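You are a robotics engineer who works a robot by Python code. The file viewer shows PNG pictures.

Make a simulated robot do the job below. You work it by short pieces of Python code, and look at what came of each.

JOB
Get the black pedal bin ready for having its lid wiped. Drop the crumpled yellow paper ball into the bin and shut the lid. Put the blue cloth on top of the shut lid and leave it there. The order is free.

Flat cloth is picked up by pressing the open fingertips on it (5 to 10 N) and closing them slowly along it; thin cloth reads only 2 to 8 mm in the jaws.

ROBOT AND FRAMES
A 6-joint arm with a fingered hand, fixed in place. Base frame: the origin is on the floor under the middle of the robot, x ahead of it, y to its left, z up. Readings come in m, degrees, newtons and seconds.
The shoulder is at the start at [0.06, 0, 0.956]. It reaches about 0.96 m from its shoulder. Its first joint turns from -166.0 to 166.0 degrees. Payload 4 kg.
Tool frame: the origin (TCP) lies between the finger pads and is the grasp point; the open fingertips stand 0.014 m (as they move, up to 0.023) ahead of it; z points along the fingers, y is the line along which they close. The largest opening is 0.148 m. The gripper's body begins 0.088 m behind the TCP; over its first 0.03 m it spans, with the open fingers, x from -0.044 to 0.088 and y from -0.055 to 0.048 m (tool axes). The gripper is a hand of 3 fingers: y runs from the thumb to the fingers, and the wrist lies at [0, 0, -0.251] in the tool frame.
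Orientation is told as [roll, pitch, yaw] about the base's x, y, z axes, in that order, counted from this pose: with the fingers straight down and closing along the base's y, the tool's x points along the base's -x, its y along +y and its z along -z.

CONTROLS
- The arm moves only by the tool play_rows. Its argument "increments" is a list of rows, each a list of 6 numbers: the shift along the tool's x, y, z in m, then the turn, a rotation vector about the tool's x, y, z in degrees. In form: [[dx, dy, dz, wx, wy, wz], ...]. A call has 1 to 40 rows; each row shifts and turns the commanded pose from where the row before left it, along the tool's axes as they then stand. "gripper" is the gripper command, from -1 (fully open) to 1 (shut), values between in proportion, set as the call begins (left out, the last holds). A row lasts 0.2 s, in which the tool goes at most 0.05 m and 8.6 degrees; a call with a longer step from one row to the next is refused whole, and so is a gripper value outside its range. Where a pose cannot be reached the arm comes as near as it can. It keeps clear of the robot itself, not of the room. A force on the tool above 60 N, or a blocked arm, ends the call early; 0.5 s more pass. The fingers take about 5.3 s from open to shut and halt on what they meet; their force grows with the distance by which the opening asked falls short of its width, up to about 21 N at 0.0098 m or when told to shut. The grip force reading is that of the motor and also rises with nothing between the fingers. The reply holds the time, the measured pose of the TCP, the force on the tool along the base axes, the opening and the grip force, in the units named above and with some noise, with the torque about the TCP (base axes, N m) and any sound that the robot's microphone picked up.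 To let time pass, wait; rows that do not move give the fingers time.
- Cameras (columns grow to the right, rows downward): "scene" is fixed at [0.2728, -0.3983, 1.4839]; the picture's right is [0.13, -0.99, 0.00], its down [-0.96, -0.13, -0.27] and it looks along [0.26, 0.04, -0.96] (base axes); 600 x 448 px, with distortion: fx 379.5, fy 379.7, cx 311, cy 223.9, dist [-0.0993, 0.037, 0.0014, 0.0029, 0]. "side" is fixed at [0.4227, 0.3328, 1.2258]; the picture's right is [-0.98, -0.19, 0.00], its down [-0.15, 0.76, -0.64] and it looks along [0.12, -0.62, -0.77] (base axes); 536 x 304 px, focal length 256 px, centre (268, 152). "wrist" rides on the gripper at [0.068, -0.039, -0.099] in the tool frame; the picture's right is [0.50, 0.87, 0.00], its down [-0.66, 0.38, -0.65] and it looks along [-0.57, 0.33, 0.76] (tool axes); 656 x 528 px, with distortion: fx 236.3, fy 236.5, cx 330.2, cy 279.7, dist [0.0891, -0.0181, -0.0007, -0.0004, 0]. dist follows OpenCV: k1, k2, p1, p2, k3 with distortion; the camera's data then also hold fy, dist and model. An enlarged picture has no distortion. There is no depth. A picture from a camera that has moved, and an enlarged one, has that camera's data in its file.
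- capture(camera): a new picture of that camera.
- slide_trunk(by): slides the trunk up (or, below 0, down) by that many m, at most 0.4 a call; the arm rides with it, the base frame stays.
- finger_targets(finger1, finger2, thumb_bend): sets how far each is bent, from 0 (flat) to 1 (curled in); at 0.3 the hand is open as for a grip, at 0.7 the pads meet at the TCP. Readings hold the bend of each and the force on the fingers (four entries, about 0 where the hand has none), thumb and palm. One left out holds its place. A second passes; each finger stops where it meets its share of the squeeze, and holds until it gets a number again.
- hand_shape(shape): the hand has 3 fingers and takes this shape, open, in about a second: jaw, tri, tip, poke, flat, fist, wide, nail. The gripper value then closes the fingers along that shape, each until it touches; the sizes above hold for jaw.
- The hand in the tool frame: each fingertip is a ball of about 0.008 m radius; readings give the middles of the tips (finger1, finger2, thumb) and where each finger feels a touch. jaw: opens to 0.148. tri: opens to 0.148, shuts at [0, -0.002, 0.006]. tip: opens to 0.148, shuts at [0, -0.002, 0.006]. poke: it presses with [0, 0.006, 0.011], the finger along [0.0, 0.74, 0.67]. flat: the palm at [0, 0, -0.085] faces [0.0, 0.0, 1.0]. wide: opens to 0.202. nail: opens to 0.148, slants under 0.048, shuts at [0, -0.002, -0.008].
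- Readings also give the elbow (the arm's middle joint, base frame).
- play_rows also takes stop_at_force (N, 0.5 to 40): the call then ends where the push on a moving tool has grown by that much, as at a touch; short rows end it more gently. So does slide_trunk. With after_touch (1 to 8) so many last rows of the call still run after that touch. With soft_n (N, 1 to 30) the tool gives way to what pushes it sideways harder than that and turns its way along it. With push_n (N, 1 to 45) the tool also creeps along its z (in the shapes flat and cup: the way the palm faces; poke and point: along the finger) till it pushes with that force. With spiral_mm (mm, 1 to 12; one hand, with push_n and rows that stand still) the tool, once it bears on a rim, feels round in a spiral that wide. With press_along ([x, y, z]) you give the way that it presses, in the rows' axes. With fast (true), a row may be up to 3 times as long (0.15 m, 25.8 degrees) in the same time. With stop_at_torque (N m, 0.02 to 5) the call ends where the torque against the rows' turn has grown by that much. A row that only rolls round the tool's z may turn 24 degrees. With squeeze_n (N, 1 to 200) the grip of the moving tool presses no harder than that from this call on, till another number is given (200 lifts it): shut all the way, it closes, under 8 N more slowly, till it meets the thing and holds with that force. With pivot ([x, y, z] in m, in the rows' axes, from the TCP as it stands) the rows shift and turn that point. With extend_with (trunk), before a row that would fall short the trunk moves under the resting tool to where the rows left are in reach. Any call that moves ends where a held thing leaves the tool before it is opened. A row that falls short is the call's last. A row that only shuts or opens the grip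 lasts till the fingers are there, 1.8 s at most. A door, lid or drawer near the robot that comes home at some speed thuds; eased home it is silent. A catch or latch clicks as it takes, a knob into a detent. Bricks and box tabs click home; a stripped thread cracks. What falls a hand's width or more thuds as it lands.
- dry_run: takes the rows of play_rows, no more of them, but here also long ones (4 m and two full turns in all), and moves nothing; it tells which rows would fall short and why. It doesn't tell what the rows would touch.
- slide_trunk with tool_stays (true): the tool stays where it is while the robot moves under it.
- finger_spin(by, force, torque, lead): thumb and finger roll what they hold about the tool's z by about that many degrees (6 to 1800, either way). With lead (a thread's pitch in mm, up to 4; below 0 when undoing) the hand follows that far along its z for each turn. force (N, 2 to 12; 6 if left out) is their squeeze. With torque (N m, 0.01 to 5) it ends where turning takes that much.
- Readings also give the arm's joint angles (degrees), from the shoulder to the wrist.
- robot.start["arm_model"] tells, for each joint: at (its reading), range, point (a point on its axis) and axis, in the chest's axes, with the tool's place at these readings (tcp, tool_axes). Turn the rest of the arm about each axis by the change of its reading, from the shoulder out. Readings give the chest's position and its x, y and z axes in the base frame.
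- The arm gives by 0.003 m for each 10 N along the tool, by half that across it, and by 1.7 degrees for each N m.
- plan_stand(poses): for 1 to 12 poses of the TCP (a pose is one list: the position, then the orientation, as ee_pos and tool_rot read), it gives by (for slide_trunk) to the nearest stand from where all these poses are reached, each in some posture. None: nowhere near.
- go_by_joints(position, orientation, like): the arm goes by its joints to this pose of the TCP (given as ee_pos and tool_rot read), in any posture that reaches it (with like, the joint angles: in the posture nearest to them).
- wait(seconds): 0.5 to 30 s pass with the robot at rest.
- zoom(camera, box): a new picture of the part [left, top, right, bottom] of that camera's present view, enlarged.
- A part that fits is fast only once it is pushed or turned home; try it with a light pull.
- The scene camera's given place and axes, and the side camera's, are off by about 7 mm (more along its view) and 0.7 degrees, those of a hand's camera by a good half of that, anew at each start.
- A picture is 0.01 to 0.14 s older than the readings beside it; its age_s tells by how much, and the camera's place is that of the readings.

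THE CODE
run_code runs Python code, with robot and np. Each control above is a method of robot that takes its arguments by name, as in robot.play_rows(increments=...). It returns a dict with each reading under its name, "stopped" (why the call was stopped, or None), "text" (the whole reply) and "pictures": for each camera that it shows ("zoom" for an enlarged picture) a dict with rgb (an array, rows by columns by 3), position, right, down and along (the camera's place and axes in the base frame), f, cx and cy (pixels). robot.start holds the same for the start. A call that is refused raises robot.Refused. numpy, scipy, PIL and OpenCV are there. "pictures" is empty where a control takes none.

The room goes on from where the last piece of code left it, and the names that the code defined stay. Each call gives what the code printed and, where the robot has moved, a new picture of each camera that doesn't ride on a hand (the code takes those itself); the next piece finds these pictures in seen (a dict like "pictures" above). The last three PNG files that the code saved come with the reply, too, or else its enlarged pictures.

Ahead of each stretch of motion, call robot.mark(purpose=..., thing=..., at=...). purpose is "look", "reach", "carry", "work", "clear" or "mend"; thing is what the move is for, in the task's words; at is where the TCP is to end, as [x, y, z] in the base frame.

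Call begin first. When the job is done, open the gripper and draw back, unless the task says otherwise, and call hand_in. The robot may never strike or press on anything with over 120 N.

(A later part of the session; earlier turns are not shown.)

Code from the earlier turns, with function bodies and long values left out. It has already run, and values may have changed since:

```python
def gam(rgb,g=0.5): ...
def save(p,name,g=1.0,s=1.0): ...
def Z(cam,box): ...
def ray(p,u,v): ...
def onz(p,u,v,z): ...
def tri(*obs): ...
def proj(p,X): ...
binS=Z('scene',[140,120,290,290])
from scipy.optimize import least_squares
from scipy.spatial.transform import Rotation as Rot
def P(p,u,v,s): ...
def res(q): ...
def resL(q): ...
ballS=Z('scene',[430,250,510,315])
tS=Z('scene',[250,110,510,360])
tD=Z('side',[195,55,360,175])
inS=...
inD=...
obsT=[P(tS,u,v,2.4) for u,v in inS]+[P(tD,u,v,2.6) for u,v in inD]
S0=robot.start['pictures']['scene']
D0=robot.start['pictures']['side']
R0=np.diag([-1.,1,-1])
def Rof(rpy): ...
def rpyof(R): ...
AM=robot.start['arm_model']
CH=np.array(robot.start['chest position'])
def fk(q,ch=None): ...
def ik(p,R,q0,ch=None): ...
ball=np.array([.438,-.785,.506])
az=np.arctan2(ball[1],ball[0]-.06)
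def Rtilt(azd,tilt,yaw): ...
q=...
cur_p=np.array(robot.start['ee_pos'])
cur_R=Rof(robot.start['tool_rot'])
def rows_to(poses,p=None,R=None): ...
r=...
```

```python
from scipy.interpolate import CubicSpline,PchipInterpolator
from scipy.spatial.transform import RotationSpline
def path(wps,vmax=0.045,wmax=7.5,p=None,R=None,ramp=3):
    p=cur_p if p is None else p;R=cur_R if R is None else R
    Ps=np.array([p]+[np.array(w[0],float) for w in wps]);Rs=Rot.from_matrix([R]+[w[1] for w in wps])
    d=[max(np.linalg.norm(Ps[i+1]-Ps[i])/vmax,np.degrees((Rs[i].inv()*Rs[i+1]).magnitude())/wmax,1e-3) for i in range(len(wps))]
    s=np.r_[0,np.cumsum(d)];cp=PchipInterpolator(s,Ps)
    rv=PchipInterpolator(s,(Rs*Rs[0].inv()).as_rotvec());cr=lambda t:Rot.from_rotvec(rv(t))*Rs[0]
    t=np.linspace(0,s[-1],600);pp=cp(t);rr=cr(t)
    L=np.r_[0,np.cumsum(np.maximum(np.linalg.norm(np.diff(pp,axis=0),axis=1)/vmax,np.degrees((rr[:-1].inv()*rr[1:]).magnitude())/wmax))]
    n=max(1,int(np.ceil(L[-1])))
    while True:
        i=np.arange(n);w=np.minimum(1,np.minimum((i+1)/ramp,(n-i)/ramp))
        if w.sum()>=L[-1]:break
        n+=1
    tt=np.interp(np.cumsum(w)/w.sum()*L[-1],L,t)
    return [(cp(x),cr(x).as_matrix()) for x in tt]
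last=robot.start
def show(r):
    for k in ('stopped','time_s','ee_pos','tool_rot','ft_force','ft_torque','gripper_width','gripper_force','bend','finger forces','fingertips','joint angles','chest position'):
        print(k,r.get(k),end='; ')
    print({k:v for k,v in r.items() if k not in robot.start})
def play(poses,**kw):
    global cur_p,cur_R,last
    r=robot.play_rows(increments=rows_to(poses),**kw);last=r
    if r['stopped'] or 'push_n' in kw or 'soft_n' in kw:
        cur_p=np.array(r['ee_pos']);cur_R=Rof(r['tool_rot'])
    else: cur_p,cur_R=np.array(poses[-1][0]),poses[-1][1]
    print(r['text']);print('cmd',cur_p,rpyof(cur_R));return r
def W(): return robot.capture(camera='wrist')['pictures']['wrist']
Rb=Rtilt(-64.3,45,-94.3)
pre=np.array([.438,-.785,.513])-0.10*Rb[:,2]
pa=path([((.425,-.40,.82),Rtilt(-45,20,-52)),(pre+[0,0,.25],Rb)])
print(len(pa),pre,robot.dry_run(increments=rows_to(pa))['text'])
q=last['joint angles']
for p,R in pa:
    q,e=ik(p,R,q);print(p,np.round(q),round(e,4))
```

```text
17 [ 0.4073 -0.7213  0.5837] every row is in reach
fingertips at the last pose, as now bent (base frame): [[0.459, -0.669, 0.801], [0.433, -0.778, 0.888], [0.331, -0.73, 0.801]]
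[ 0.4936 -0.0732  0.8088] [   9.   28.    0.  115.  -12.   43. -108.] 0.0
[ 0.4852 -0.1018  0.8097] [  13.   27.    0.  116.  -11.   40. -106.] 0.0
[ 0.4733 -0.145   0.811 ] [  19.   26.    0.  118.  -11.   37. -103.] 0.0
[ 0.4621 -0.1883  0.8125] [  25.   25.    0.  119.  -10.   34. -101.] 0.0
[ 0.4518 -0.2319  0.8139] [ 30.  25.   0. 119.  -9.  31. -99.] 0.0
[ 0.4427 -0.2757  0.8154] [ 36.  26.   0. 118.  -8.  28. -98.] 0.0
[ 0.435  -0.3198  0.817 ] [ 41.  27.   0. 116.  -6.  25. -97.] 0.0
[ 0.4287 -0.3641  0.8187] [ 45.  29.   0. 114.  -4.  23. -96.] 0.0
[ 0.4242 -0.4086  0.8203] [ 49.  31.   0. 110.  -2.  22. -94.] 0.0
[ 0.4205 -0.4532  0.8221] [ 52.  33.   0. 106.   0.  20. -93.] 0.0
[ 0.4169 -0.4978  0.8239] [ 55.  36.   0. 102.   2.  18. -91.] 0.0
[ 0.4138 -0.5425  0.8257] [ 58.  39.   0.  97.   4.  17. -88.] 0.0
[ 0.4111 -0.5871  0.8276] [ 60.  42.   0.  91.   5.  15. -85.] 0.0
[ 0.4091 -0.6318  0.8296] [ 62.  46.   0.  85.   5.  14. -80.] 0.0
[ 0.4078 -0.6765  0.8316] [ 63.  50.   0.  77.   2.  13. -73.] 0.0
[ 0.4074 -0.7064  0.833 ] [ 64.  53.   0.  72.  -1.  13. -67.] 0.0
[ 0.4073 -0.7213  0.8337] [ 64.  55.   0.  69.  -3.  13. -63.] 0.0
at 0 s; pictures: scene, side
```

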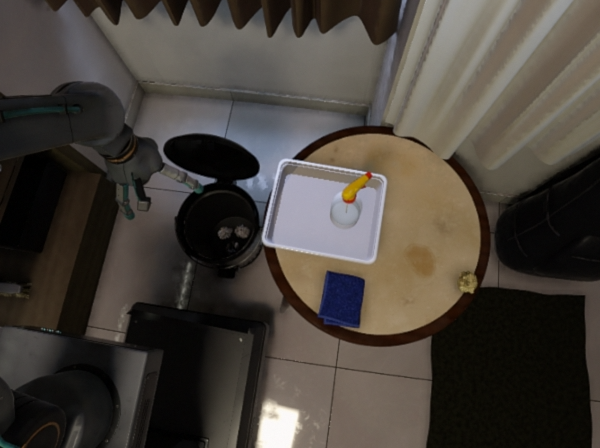

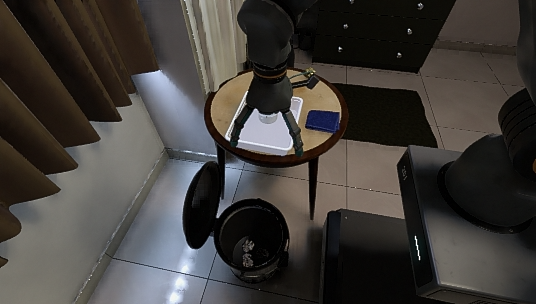

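```python
robot.mark(purpose='reach',thing='crumpled yellow paper ball',at=[.438,-.785,.51])
r=play(pa,gripper=-0.2)
w1=W();save(w1,'a.png',0.8,2)
```

```text
time_s: 4.8
ee_pos: [0.407, -0.7229, 0.8322]
tool_rot: [26.6, -37.6, -103.7]
ft_force: [0.2, -0.4, -0.5]
ft_torque: [-0.01, -0.04, 0.0]
gripper_width: 0.0884
gripper_force: 0.1
shape: jaw
bend: [0.46, 0.46, 0.46]
finger forces: [0.0, 0.0, 0.0, 0.0, 0.0, 0.0]
fingertips: [[0.0448, 0.0259, 0.0056], [-0.0453, 0.0264, 0.0065], [0.0, -0.0519, 0.0056]]
joint angles: [64.4, 54.9, 0.0, 68.4, -3.1, 13.6, -63.6]
elbow: [0.2098, -0.309, 1.1538]
joints allow a turn about the tool's z of: [240.0, -110.0]
trunk travel left (down, up): [-0.387, 0.203]
chest position: [0.0001, -0.0012, 0.9551]
chest axes: [[1.0, 0.0, -0.0001], [0.0, 1.0, 0.0009], [0.0001, -0.0009, 1.0]]
cmd [ 0.4073 -0.7213  0.8337] [  26.5651  -37.7612 -103.5315]
at 5 s; pictures: scene, side, a.png
```

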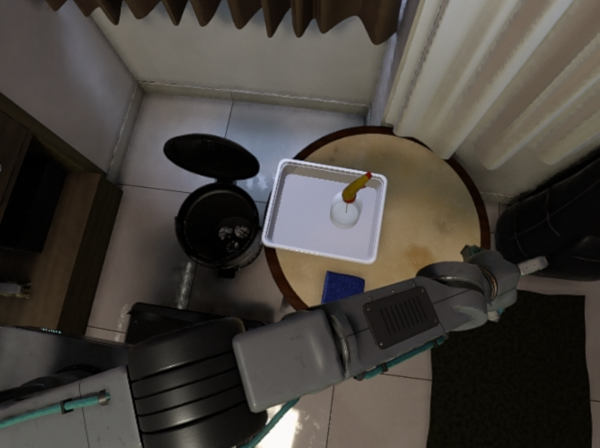

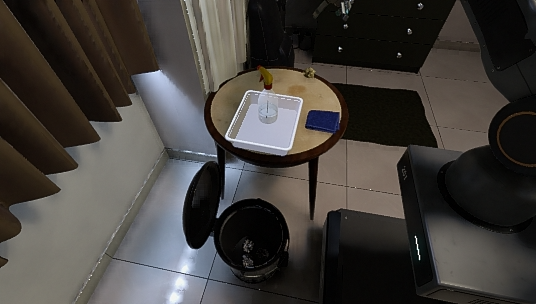

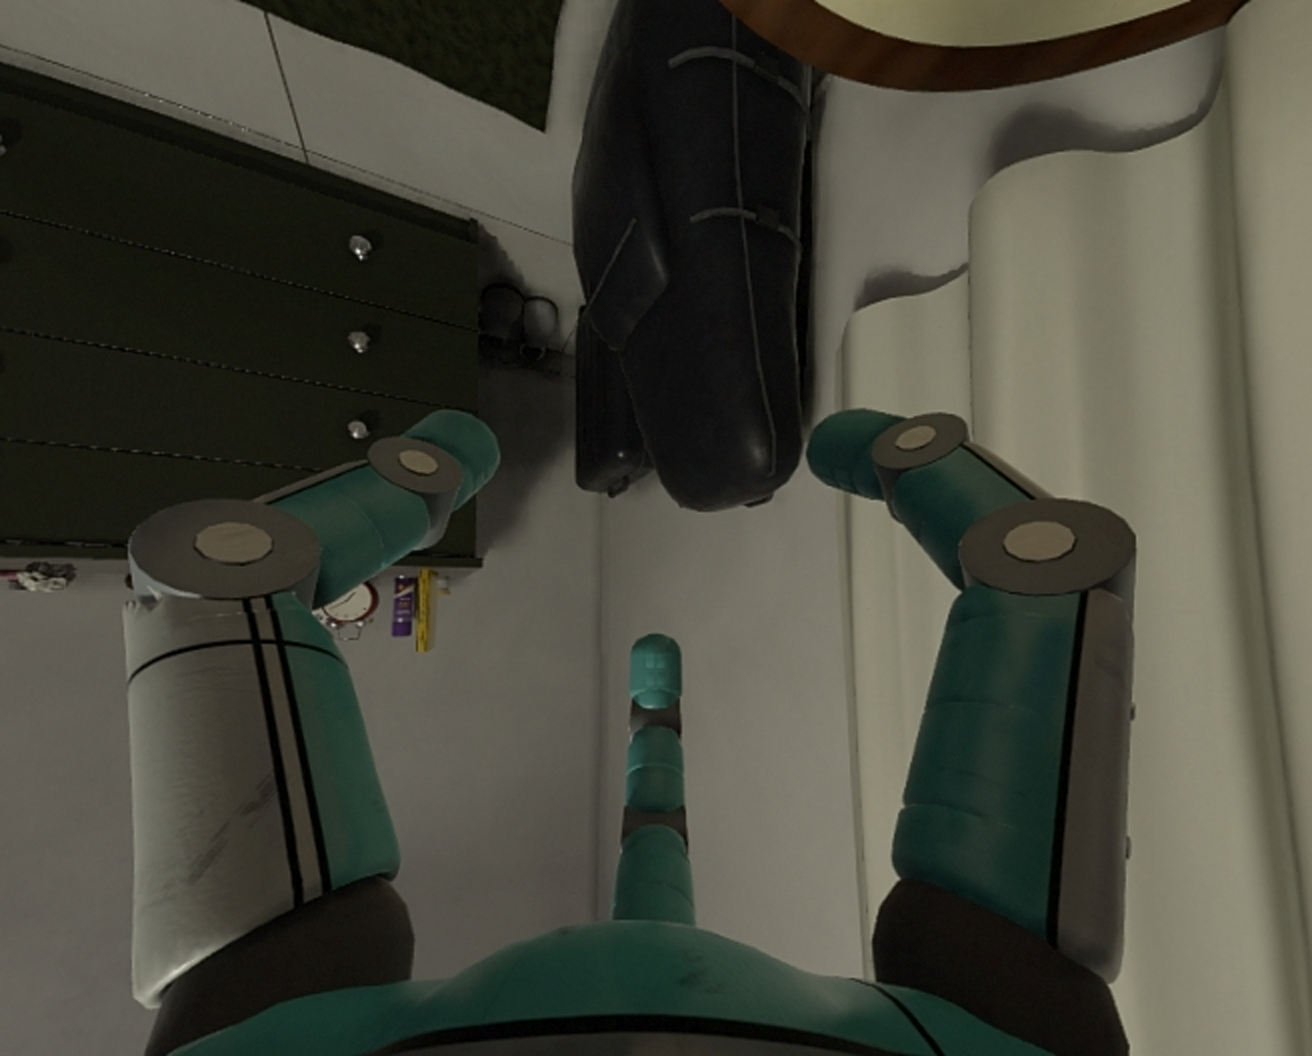

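```python
print('bottle head',tri(P(tS,580,362,2.4),(seen['side'],268,76)))
ballD=Z('side',[290,60,335,88])
def trunk(by,**kw):
    global cur_p,last
    z0=last['chest position'][2]
    r=robot.slide_trunk(by=by,**kw);last=r
    if not kw.get('tool_stays'): cur_p=cur_p+[0,0,r['chest position'][2]-z0]
    print(r['text']);return r
r=trunk(-0.25)
w2=W();save(w2,'a.png',0.8,2);save(ballD,'b.png',0.7,2)
d2=Z('side',[275,25,365,95]);save(d2,'c.png',0.6,2.4)
```

```text
bottle head (array([ 0.5729, -0.4426,  0.6914]), [0.0027, 0.0027])
time_s: 8.4
ee_pos: [0.4052, -0.7232, 0.5843]
tool_rot: [26.6, -37.6, -103.7]
ft_force: [-0.2, 0.1, 0.5]
ft_torque: [-0.02, -0.03, 0.04]
gripper_width: 0.0884
gripper_force: 0.1
shape: jaw
bend: [0.46, 0.46, 0.46]
finger forces: [0.1, 0.0, 0.1, 0.0, 0.0, 0.0]
fingertips: [[0.0448, 0.0259, 0.0056], [-0.0453, 0.0264, 0.0065], [0.0, -0.0519, 0.0056]]
joint angles: [64.4, 54.7, 0.0, 68.4, -3.0, 13.8, -63.8]
elbow: [0.2081, -0.308, 0.9033]
trunk travel left (down, up): [-0.137, 0.453]
chest position: [0.0003, -0.0012, 0.7052]
chest axes: [[1.0, 0.0, -0.0001], [0.0, 1.0, 0.0009], [0.0001, -0.0009, 1.0]]
at 8 s; pictures: scene, side, a.png, b.png, c.png
```

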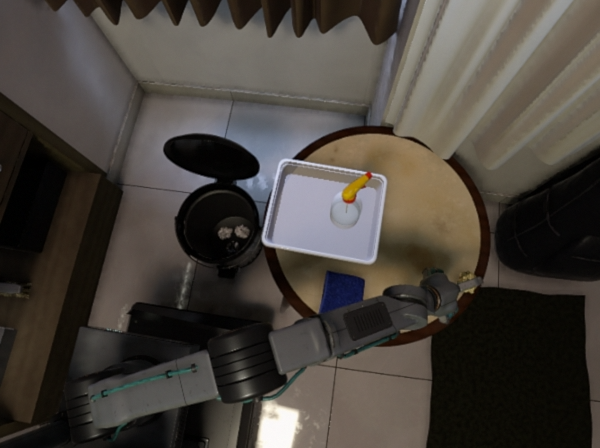

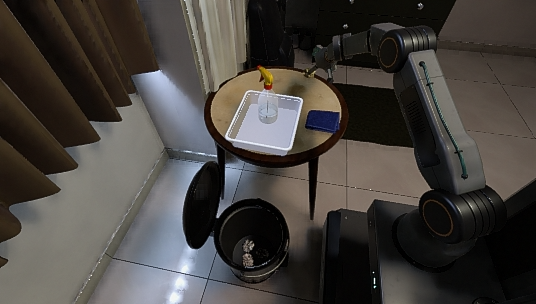

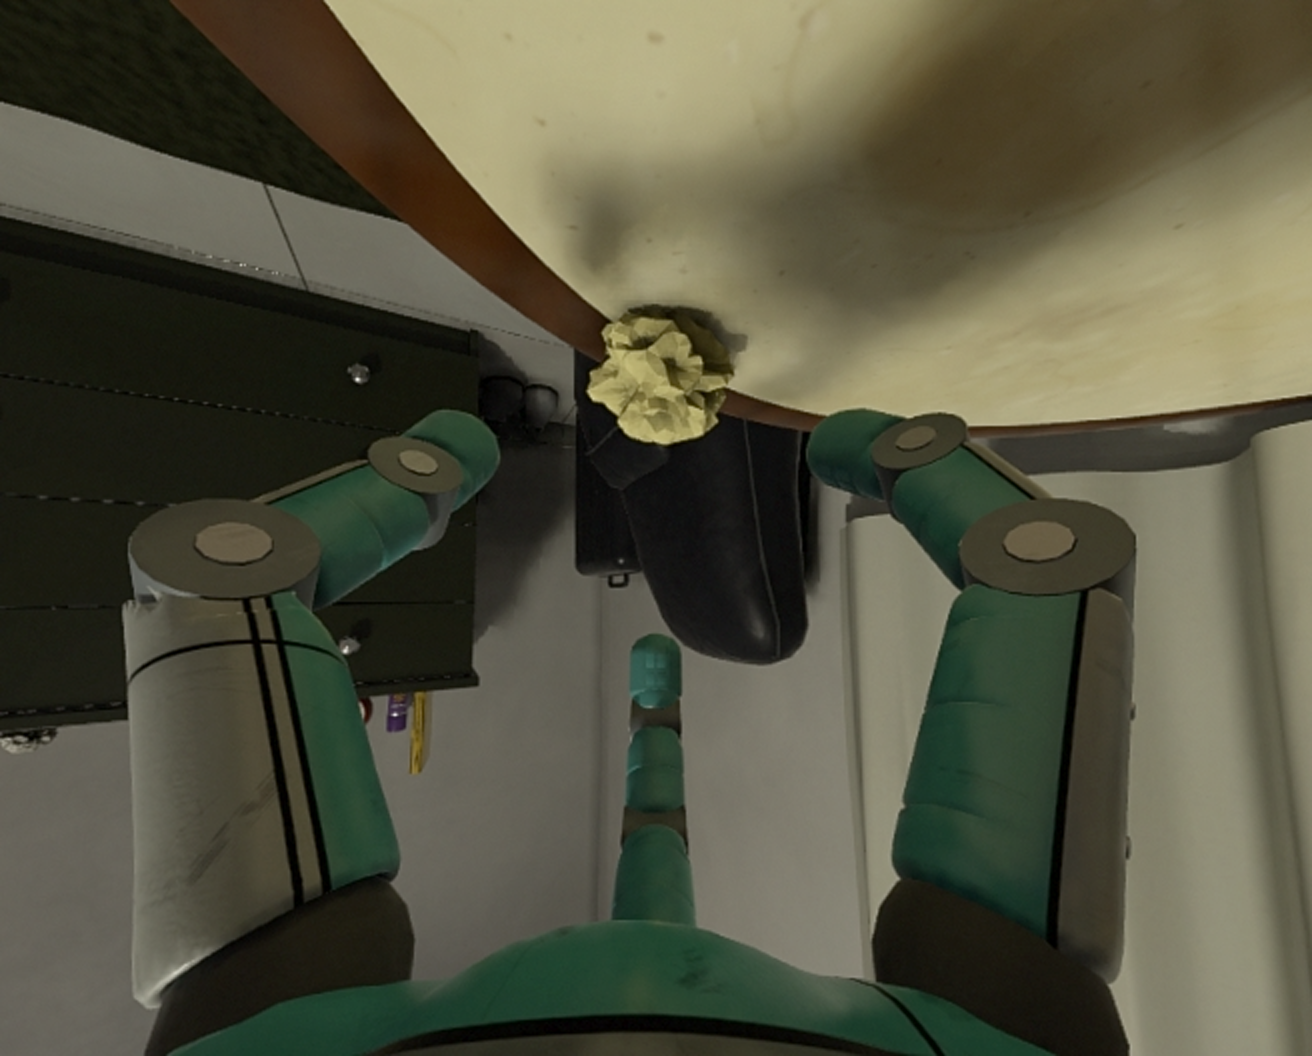

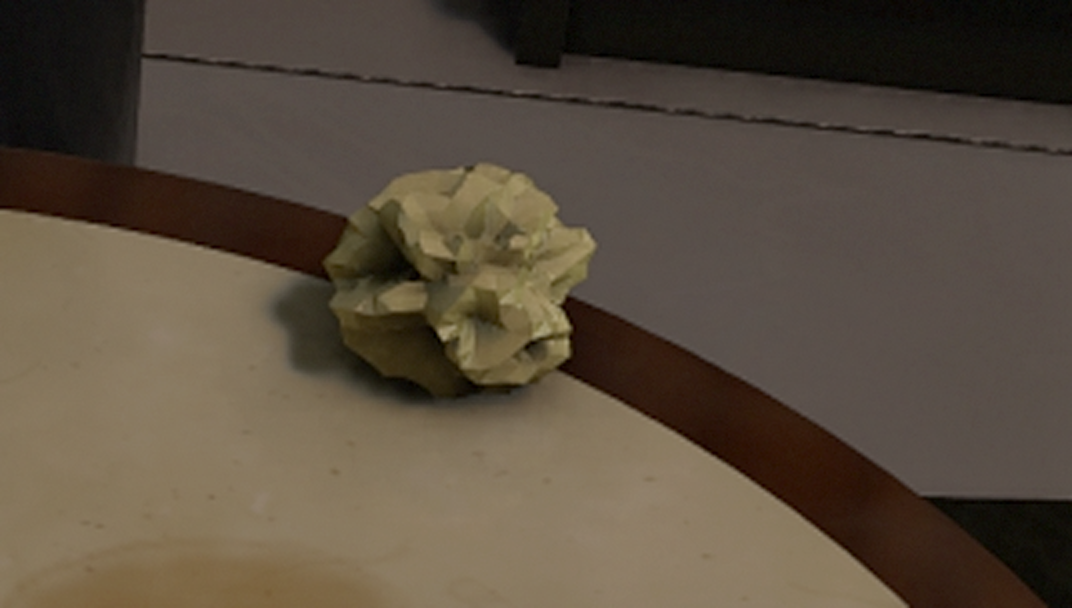

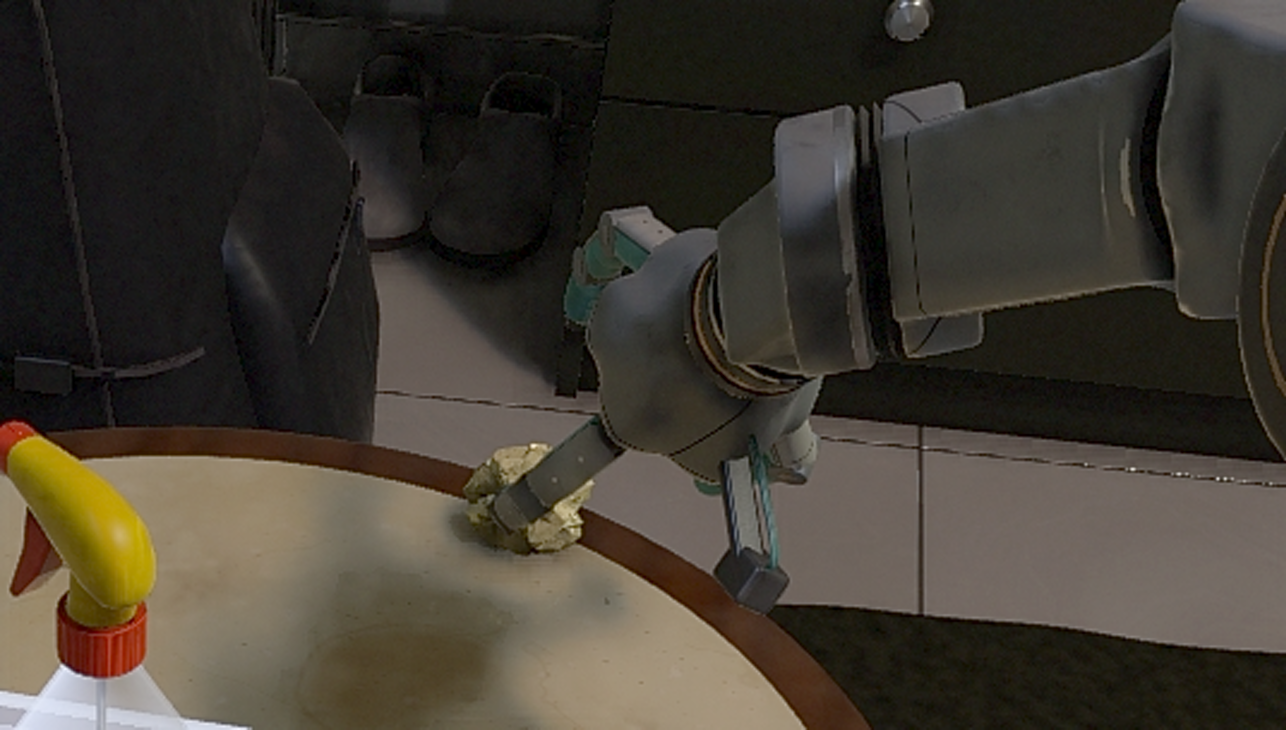

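```python
def tips(r): return np.array(r['ee_pos'])+np.array(r['fingertips'])@Rof(r['tool_rot']).T
print('tips px',proj(w2,tips(last))*2+.5)
print('side tips px',proj(d2,tips(last))*2.4+.7)
print(tri(P(ballS,415,328,1.5),P(w2,661,376,2)),tri(P(ballS,415,328,1.5),P(ballD,458,281,2),P(w2,661,376,2)))
for uv in [(655,38),(541,121),(685,272),(657,242),(807,270),(515,33),(601,87)]: print('w',uv,onz(*P(w2,*uv,2),0.481))
for uv in [(30,461),(232,498),(152,322),(202,230),(245,244),(331,165),(101,596),(156,588)]: print('s',uv,onz(*P(ballS,*uv,1.5),0.481))
s2=Z('scene',[415,245,505,325]);save(s2,'a.png',0.6,2);print('scene tips px',proj(s2,tips(last))*2+.5)
```

```text
tips px [[841.0841 442.8331]
 [655.8468 648.0345]
 [462.6164 442.1923]]
side tips px [[522.4439 499.0917]
 [590.7414 301.1274]
 [716.4887 470.2496]]
(array([ 0.438 , -0.7859,  0.5054]), [0.0003, 0.0003]) (array([ 0.4385, -0.7864,  0.5029]), [0.0004, 0.0023, 0.002])
w (655, 38) [ 0.3942 -0.6977  0.481 ]
w (541, 121) [ 0.376  -0.7255  0.481 ]
w (685, 272) [ 0.4334 -0.7566  0.481 ]
w (657, 242) [ 0.4182 -0.7481  0.481 ]
w (807, 270) [ 0.4732 -0.7377  0.481 ]
w (515, 33) [ 0.3676 -0.7098  0.481 ]
w (601, 87) [ 0.3869 -0.7116  0.481 ]
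s (30, 461) [ 0.3942 -0.6967  0.481 ]
s (232, 498) [ 0.3917 -0.7493  0.481 ]
s (152, 322) [ 0.4347 -0.7267  0.481 ]
s (202, 230) [ 0.4608 -0.7389  0.481 ]
s (245, 244) [ 0.4586 -0.7503  0.481 ]
s (331, 165) [ 0.4828 -0.7722  0.481 ]
s (101, 596) [ 0.3622 -0.7167  0.481 ]
s (156, 588) [ 0.3661 -0.7307  0.481 ]
scene tips px [[348.9602 319.2858]
 [764.4917 404.5964]
 [509.2484 709.9134]]
at 8 s; pictures: a.png
```

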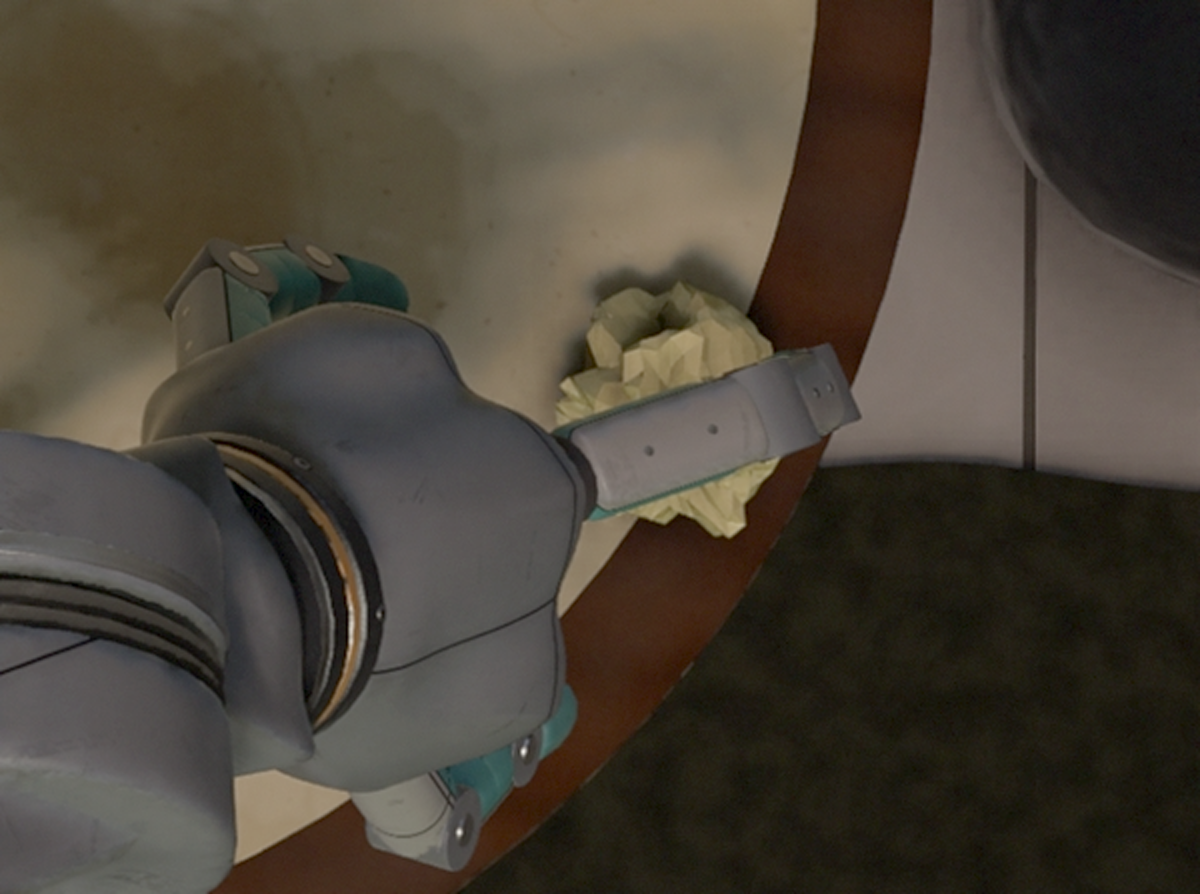

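```python
cur_p=np.array(last['ee_pos'])
pa=path([((.4385,-.786,.516),Rb)],vmax=0.02)
t=robot.dry_run(increments=rows_to(pa))['text'];print(t)
if 'every row' in t:
    r=play(pa)
    w3=W();save(w3,'a.png',0.8,2)
    s3=Z('scene',[425,245,505,320]);save(s3,'b.png',0.6,1.5)
    d3=Z('side',[285,45,345,95]);save(d3,'c.png',0.6,2)
```

```text
every row is in reach
fingertips at the last pose, as now bent (base frame): [[0.474, -0.753, 0.492], [0.457, -0.823, 0.547], [0.393, -0.792, 0.492]]
time_s: 10.1
ee_pos: [0.4402, -0.7832, 0.5179]
tool_rot: [26.4, -37.6, -103.6]
ft_force: [-0.8, 2.3, 6.9]
ft_torque: [0.12, 0.22, -0.05]
gripper_width: 0.0872
gripper_force: 0.0
shape: jaw
bend: [0.46, 0.46, 0.46]
finger forces: [1.8, 0.0, 0.0, 0.1, 5.4, 0.0]
fingertips: [[0.0448, 0.0259, 0.0056], [-0.0453, 0.0264, 0.0065], [-0.0008, -0.0517, 0.0055]]
touch: [[0.0491, 0.0228, 0.0155], -, [0.0051, -0.0564, 0.014]]
joint angles: [64.1, 74.9, 0.0, 35.7, -8.1, 28.5, -66.2]
elbow: [0.2293, -0.3478, 0.7721]
joints allow a turn about the tool's z of: [240.0, -100.0]
trunk travel left (down, up): [-0.137, 0.453]
chest position: [0.0001, -0.0009, 0.7057]
chest axes: [[1.0, 0.0, 0.0001], [0.0, 1.0, 0.0004], [-0.0001, -0.0004, 1.0]]
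cmd [ 0.4385 -0.786   0.516 ] [  26.5651  -37.7612 -103.5315]
at 10 s; pictures: scene, side, a.png, b.png, c.png
```

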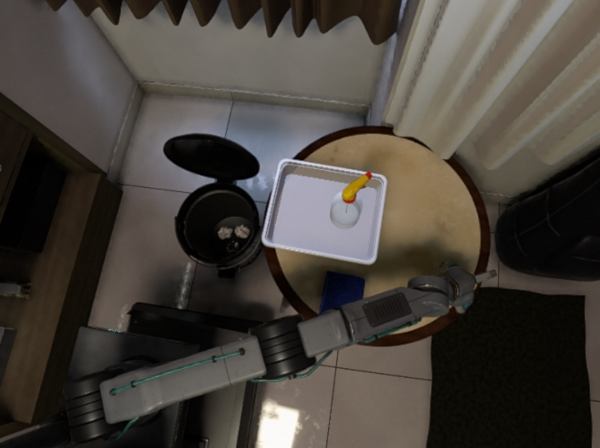

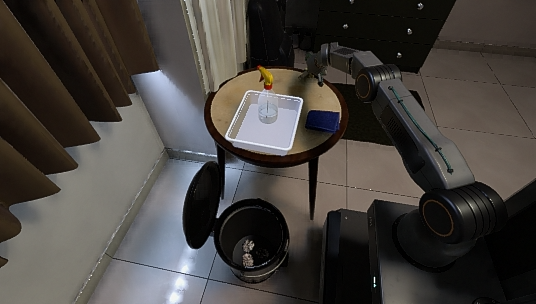

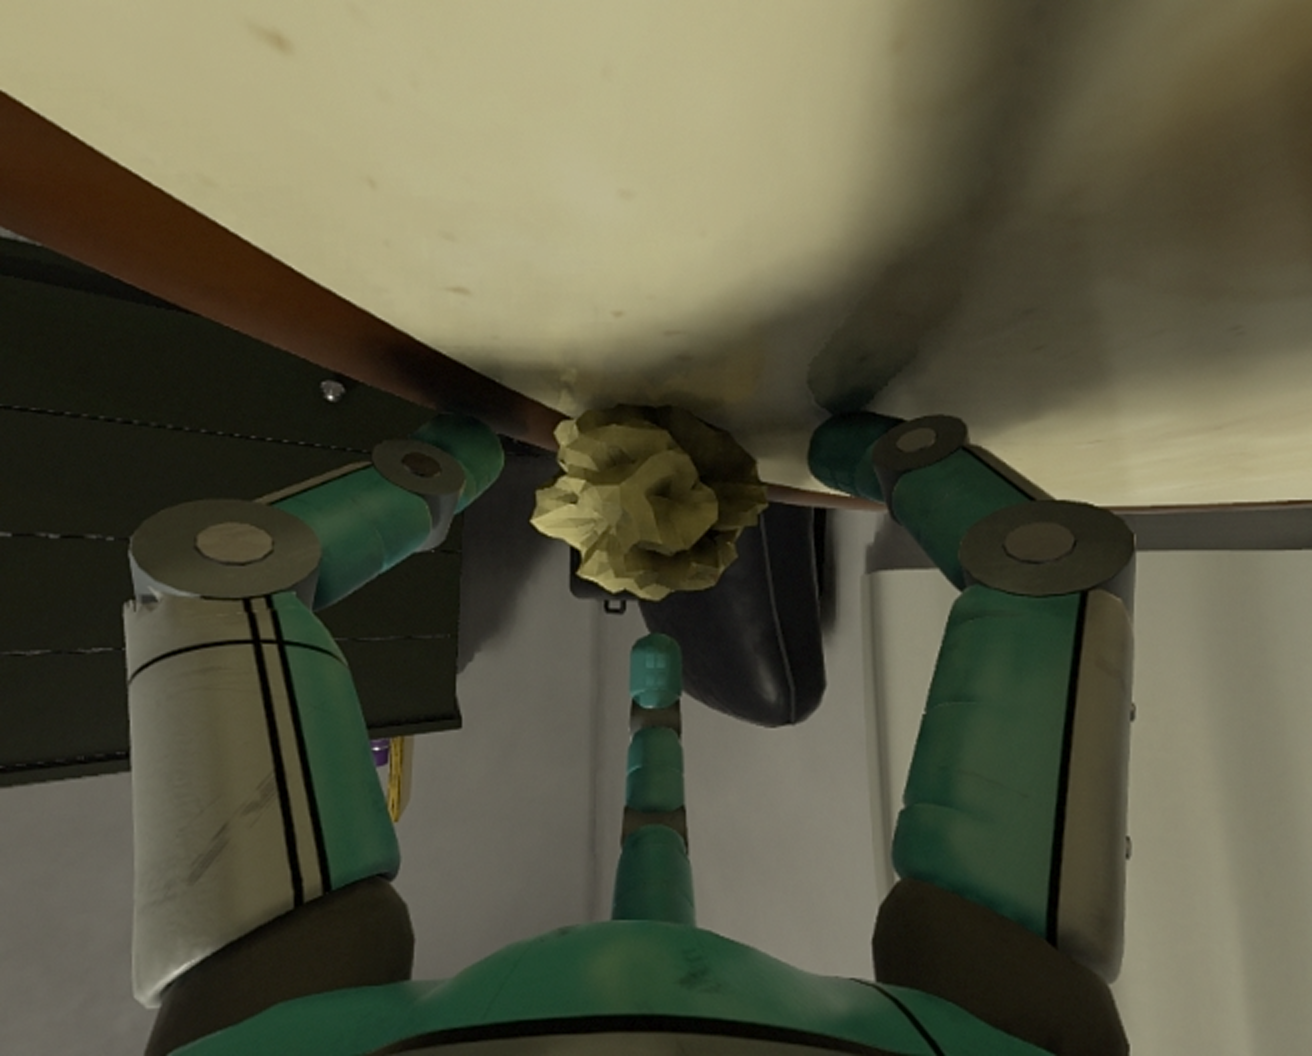

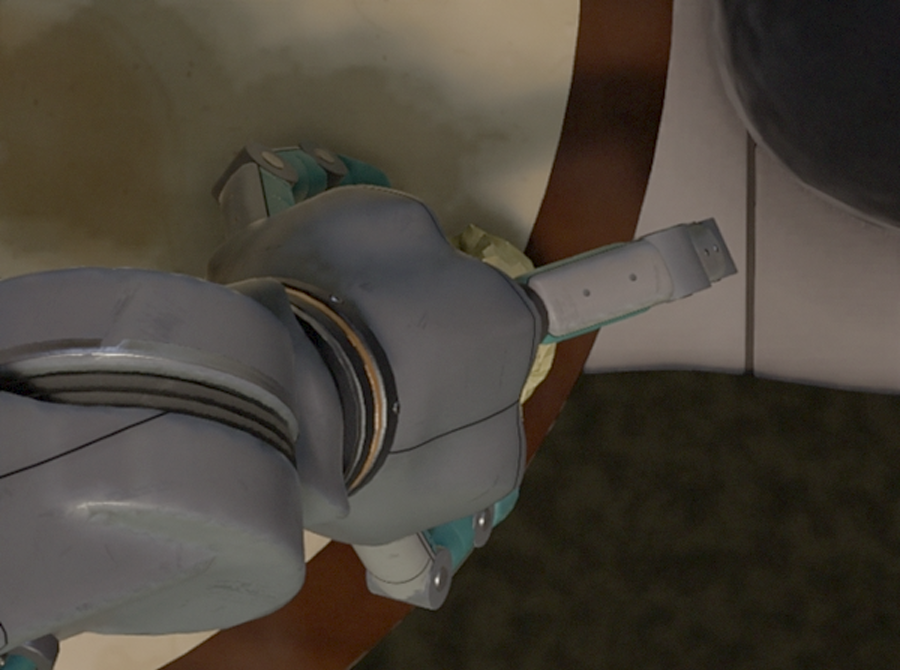

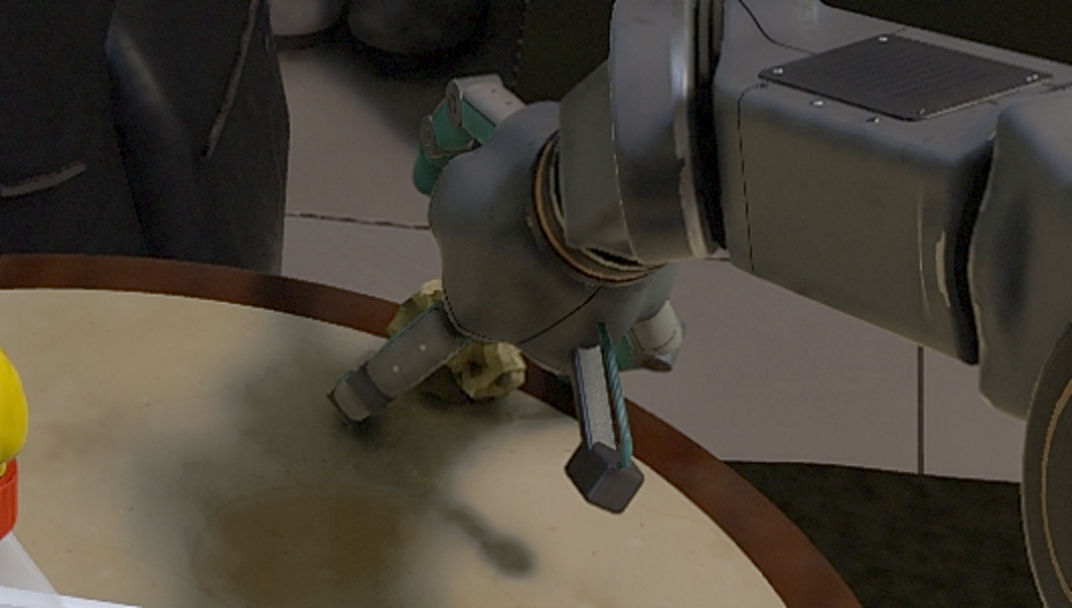

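```python
Rm=Rof(last['tool_rot']);pm=np.array(last['ee_pos'])
print([pm+Rm@np.array(t) for t in ([0.0491, 0.0228, 0.0155],[0.0051, -0.0564, 0.014])])
X,e=tri(P(w2,661,376,2),P(w3,649,502,2));print(X,e,Rm.T@(X-pm))
print('spike',tri(P(w2,587,393,2),P(w3,530,521,2)),tri(P(w2,734,371,2),P(w3,767,492,2)))
print('speck',tri(P(w2,655,38,2),P(w3,275,41,2)),onz(*P(w2,655,38,2),.484),onz(*P(w3,275,41,2),.484))
print(w3['position'],w2['position'])
```

```text
[array([ 0.4754, -0.754 ,  0.485 ]), array([ 0.3927, -0.7912,  0.485 ])]
[ 0.4338 -0.7782  0.5095] [0.0001, 0.0001] [ 0.0078 -0.0086  0.0008]
spike (array([ 0.4085, -0.7975,  0.5135]), [0.0004, 0.0004]) (array([ 0.4622, -0.7677,  0.5064]), [0.0, 0.0])
speck (array([ 0.3824, -0.672 ,  0.5241]), [0.0061, 0.0061]) [ 0.3931 -0.6954  0.484 ] [ 0.3732 -0.7235  0.484 ]
[ 0.3858 -0.6708  0.533 ] [ 0.3525 -0.6085  0.5983]
at 10 s; pictures: none, as the robot has not moved
```

```python
pa=[(cur_p+[0,0,-0.002*min(1,max(0,(i-2)/3))],cur_R) for i in range(9)]
r=play(pa,gripper=1,squeeze_n=9)
w4=W();save(w4,'a.png',0.8,2)
```

```text
time_s: 14.1
ee_pos: [0.4406, -0.7846, 0.513]
tool_rot: [26.6, -37.5, -103.7]
ft_force: [0.6, 0.7, 0.0]
mean force: [-0.18, -0.29, 0.8]
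ft_torque: [0.0, -0.01, -0.01]
gripper_width: 0.0447
gripper_force: 9.4
shape: jaw
bend: [0.6, 0.6, 0.58]
finger forces: [5.0, 5.8, 0.1, 0.0, 5.4, 0.0]
fingertips: [[0.025, 0.0142, 0.0048], [-0.0241, 0.013, 0.0051], [-0.0001, -0.0275, 0.0044]]
touch: [[0.018, 0.0129, 0.0052], [-0.0197, 0.0104, 0.0064], [-0.0012, -0.0228, 0.0065]]
joint angles: [64.1, 76.1, 0.0, 34.2, -7.5, 28.6, -66.8]
elbow: [0.2303, -0.3527, 0.7628]
joints allow a turn about the tool's z of: [240.0, -100.0]
trunk travel left (down, up): [-0.137, 0.453]
chest position: [0.0003, -0.0013, 0.7055]
chest axes: [[1.0, 0.0, -0.0002], [0.0, 1.0, 0.001], [0.0002, -0.001, 1.0]]
cmd [ 0.4385 -0.786   0.514 ] [  26.5651  -37.7612 -103.5315]
at 14 s; pictures: scene, side, a.png
```

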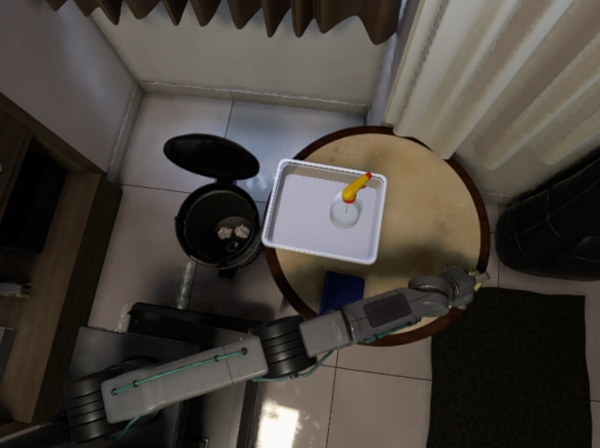

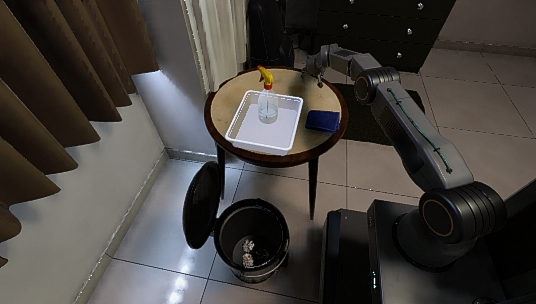

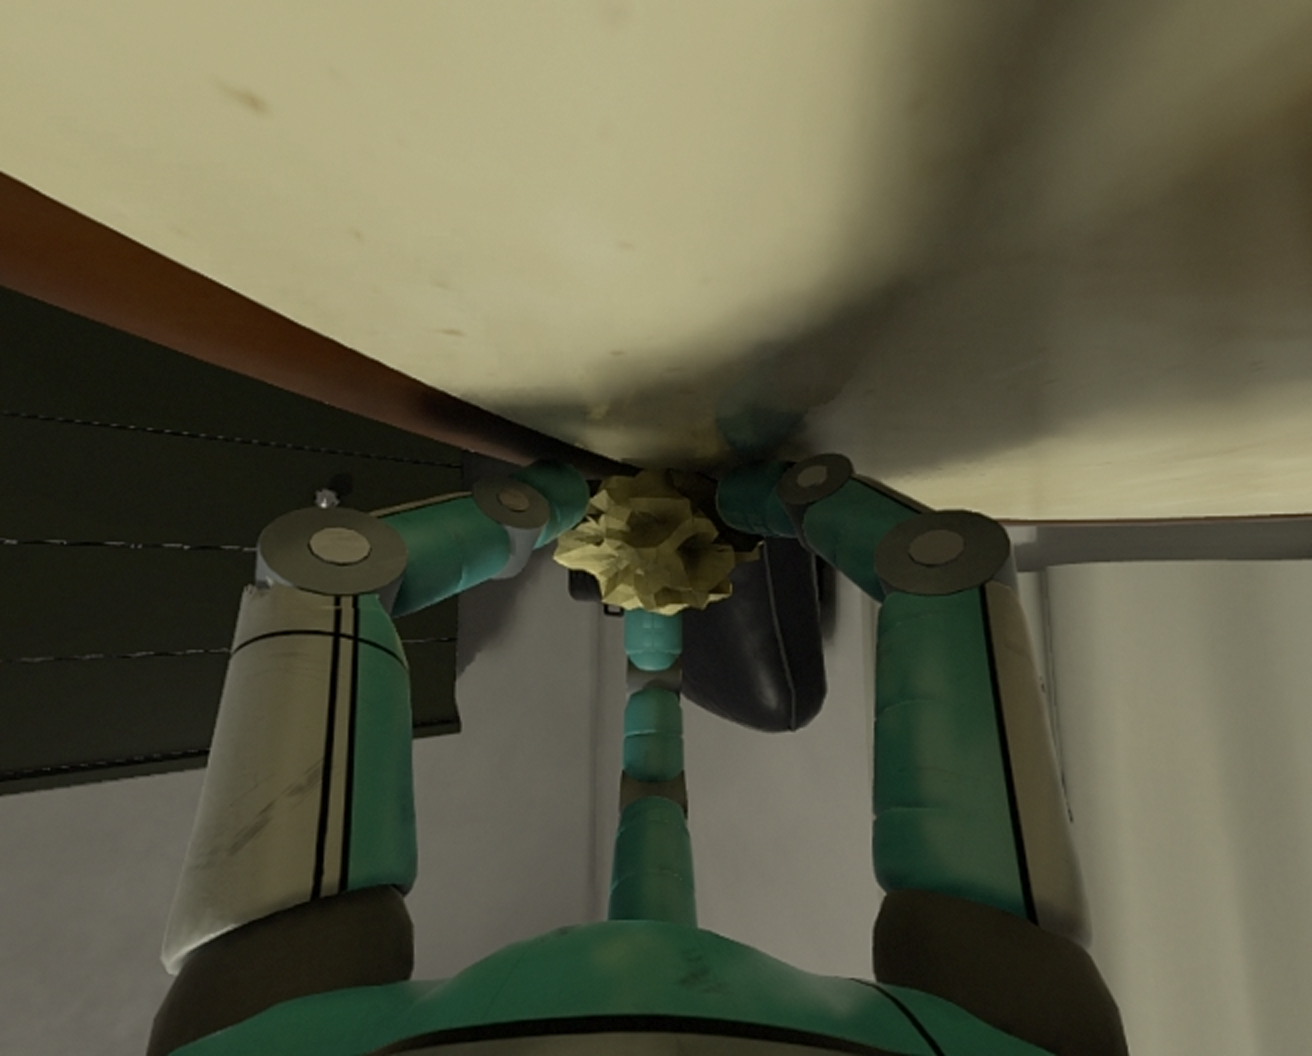

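```python
def Raz(p,tilt,rel=-30):
    a=np.degrees(np.arctan2(p[1],p[0]-.06));return Rtilt(a,tilt,a+rel)
def wp(p,tilt,rel=-30): return (np.array(p,float),Raz(p,tilt,rel))
def check(pa):
    q=last['joint angles'];ch=np.array(last['chest position'])
    for p,R in pa:
        q,e=ik(p,R,q,ch);print(np.round(p,3),np.round(q),round(e,4),np.round(fk(q,ch)[2][5],3))
    print(len(pa),robot.dry_run(increments=rows_to(pa))['text'])
pa=path([wp((.425,-.757,.56),44),wp((.385,-.50,.63),30),wp((.45,-.20,.61),17),((.535,-.06,.50),Rtilt(-4,10,-34)),((.56,-.038,.29),Rtilt(0,8,-30))])
check(pa)
```

```text
[ 0.435 -0.78   0.527] [ 64.  72.   0.  40.  -7.  26. -66.] 0.0 [ 0.358 -0.621  0.705]
[ 0.428 -0.766  0.551] [ 64.  66.   0.  49.  -6.  24. -66.] 0.0 [ 0.352 -0.608  0.731]
[ 0.418 -0.731  0.576] [ 64.  58.   0.  62.  -6.  20. -64.] 0.0 [ 0.343 -0.578  0.76 ]
[ 0.408 -0.691  0.593] [ 63.  51.   0.  72.  -5.  18. -64.] 0.0 [ 0.335 -0.546  0.783]
[ 0.4   -0.65   0.607] [ 62.  45.   0.  81.  -4.  18. -65.] 0.0 [ 0.328 -0.513  0.804]
[ 0.394 -0.608  0.618] [ 61.  39.   0.  89.  -4.  18. -66.] 0.0 [ 0.322 -0.48   0.821]
[ 0.388 -0.565  0.625] [ 60.  34.   0.  96.  -4.  19. -66.] 0.0 [ 0.318 -0.447  0.835]
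[ 0.385 -0.521  0.629] [ 58.  30.   0. 102.  -4.  19. -65.] 0.0 [ 0.316 -0.412  0.844]
[ 0.386 -0.477  0.63 ] [ 55.  26.   0. 108.  -6.  19. -63.] 0.0 [ 0.318 -0.377  0.849]
[ 0.39  -0.434  0.629] [ 52.  23.   0. 114.  -6.  19. -63.] 0.0 [ 0.322 -0.342  0.852]
[ 0.396 -0.39   0.627] [ 49.  20.   0. 118.  -6.  20. -64.] 0.0 [ 0.328 -0.309  0.854]
[ 0.406 -0.347  0.625] [ 45.  18.   0. 121.  -6.  21. -65.] 0.0 [ 0.336 -0.277  0.856]
[ 0.417 -0.305  0.622] [ 40.  17.   0. 123.  -6.  22. -66.] 0.0 [ 0.347 -0.246  0.856]
[ 0.429 -0.263  0.618] [ 35.  16.   0. 125.  -5.  23. -66.] 0.0 [ 0.361 -0.215  0.854]
[ 0.443 -0.221  0.613] [ 30.  16.   0. 126.  -6.  24. -66.] 0.0 [ 0.376 -0.183  0.852]
[ 0.458 -0.181  0.605] [ 24.  17.   0. 126.  -7.  24. -65.] 0.0 [ 0.394 -0.151  0.846]
[ 0.477 -0.144  0.589] [ 19.  19.   0. 125.  -7.  24. -65.] 0.0 [ 0.417 -0.123  0.832]
[ 0.497 -0.112  0.567] [ 14.  23.   0. 123.  -6.  24. -67.] 0.0 [ 0.442 -0.098  0.812]
[ 0.516 -0.083  0.54 ] [ 10.  28.   0. 120.  -5.  23. -69.] 0.0 [ 0.467 -0.076  0.786]
[ 0.533 -0.062  0.506] [  8.  34.   0. 117.  -4.  21. -70.] 0.0 [ 0.489 -0.059  0.753]
[ 0.543 -0.052  0.464] [  6.  40.   0. 115.  -2.  17. -70.] 0.0 [ 0.503 -0.05   0.712]
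[ 0.551 -0.046  0.421] [  5.  47.   0. 113.  -1.  13. -70.] 0.0 [ 0.512 -0.045  0.669]
[ 0.556 -0.041  0.378] [  5.  53.   0. 110.   1.  10. -71.] 0.0 [ 0.519 -0.041  0.626]
[ 0.559 -0.039  0.334] [  5.  59.   0. 107.   4.   6. -72.] 0.0 [ 0.524 -0.039  0.582]
[ 0.56  -0.038  0.305] [  4.  63.   0. 105.   8.   4. -75.] 0.0 [ 0.525 -0.038  0.553]
[ 0.56  -0.038  0.29 ] [  4.  65.   0. 104.  11.   3. -77.] 0.0 [ 0.525 -0.038  0.538]
26 every row is in reach
fingertips at the last pose, as now bent (base frame): [[0.548, -0.013, 0.282], [0.589, -0.038, 0.288], [0.548, -0.062, 0.282]]
at 14 s; pictures: scene, side
```

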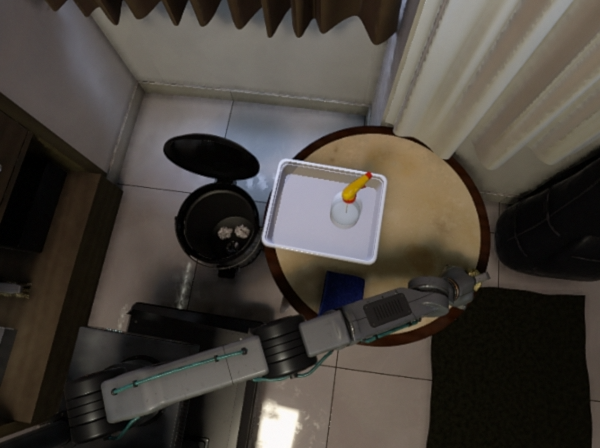

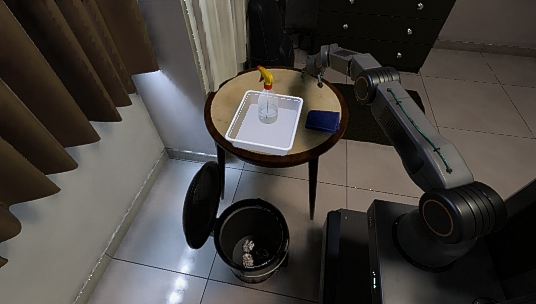

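```python
pa=path([wp((.425,-.757,.56),44),wp((.385,-.50,.63),30),wp((.45,-.20,.61),17),((.535,-.06,.50),Rtilt(-4,9,-34)),((.56,-.038,.28),Rtilt(0,0,-30))])
t=robot.dry_run(increments=rows_to(pa))['text'];print(t)
if 'every row' in t:
    robot.mark(purpose='carry',thing='crumpled yellow paper ball',at=[.56,-.038,.28])
    r=play(pa)
    w5=W();save(w5,'a.png',0.5,2)
    d5=Z('side',[170,155,310,295]);save(d5,'c.png',0.5,2.5)
```

```text
every row is in reach
fingertips at the last pose, as now bent (base frame): [[0.547, -0.013, 0.274], [0.589, -0.038, 0.274], [0.547, -0.062, 0.274]]
time_s: 20.6
ee_pos: [0.563, -0.0375, 0.2809]
tool_rot: [0.1, 0.0, -30.1]
ft_force: [-0.9, -0.9, 0.5]
ft_torque: [0.0, 0.0, 0.02]
gripper_width: 0.0431
gripper_force: 8.9
shape: jaw
bend: [0.6, 0.6, 0.58]
finger forces: [4.3, 7.1, 0.0, 0.1, 4.5, 0.1]
fingertips: [[0.0248, 0.0134, 0.0048], [-0.0241, 0.013, 0.0051], [-0.0002, -0.0275, 0.0038]]
touch: [[0.0181, 0.0124, 0.0059], [-0.0189, 0.0115, 0.0057], [-0.0005, -0.0205, 0.0064]]
joint angles: [4.2, 67.9, 0.0, 95.1, -4.9, 19.5, -68.9]
elbow: [0.4354, -0.026, 0.8179]
joints allow a turn about the tool's z of: [240.0, -100.0]
trunk travel left (down, up): [-0.137, 0.453]
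chest position: [0.0006, 0.0005, 0.7065]
chest axes: [[1.0, 0.0, -0.0008], [0.0, 1.0, -0.0003], [0.0008, 0.0003, 1.0]]
cmd [ 0.56  -0.038  0.28 ] [  0.   0. -30.]
at 21 s; pictures: scene, side, a.png, c.png
```

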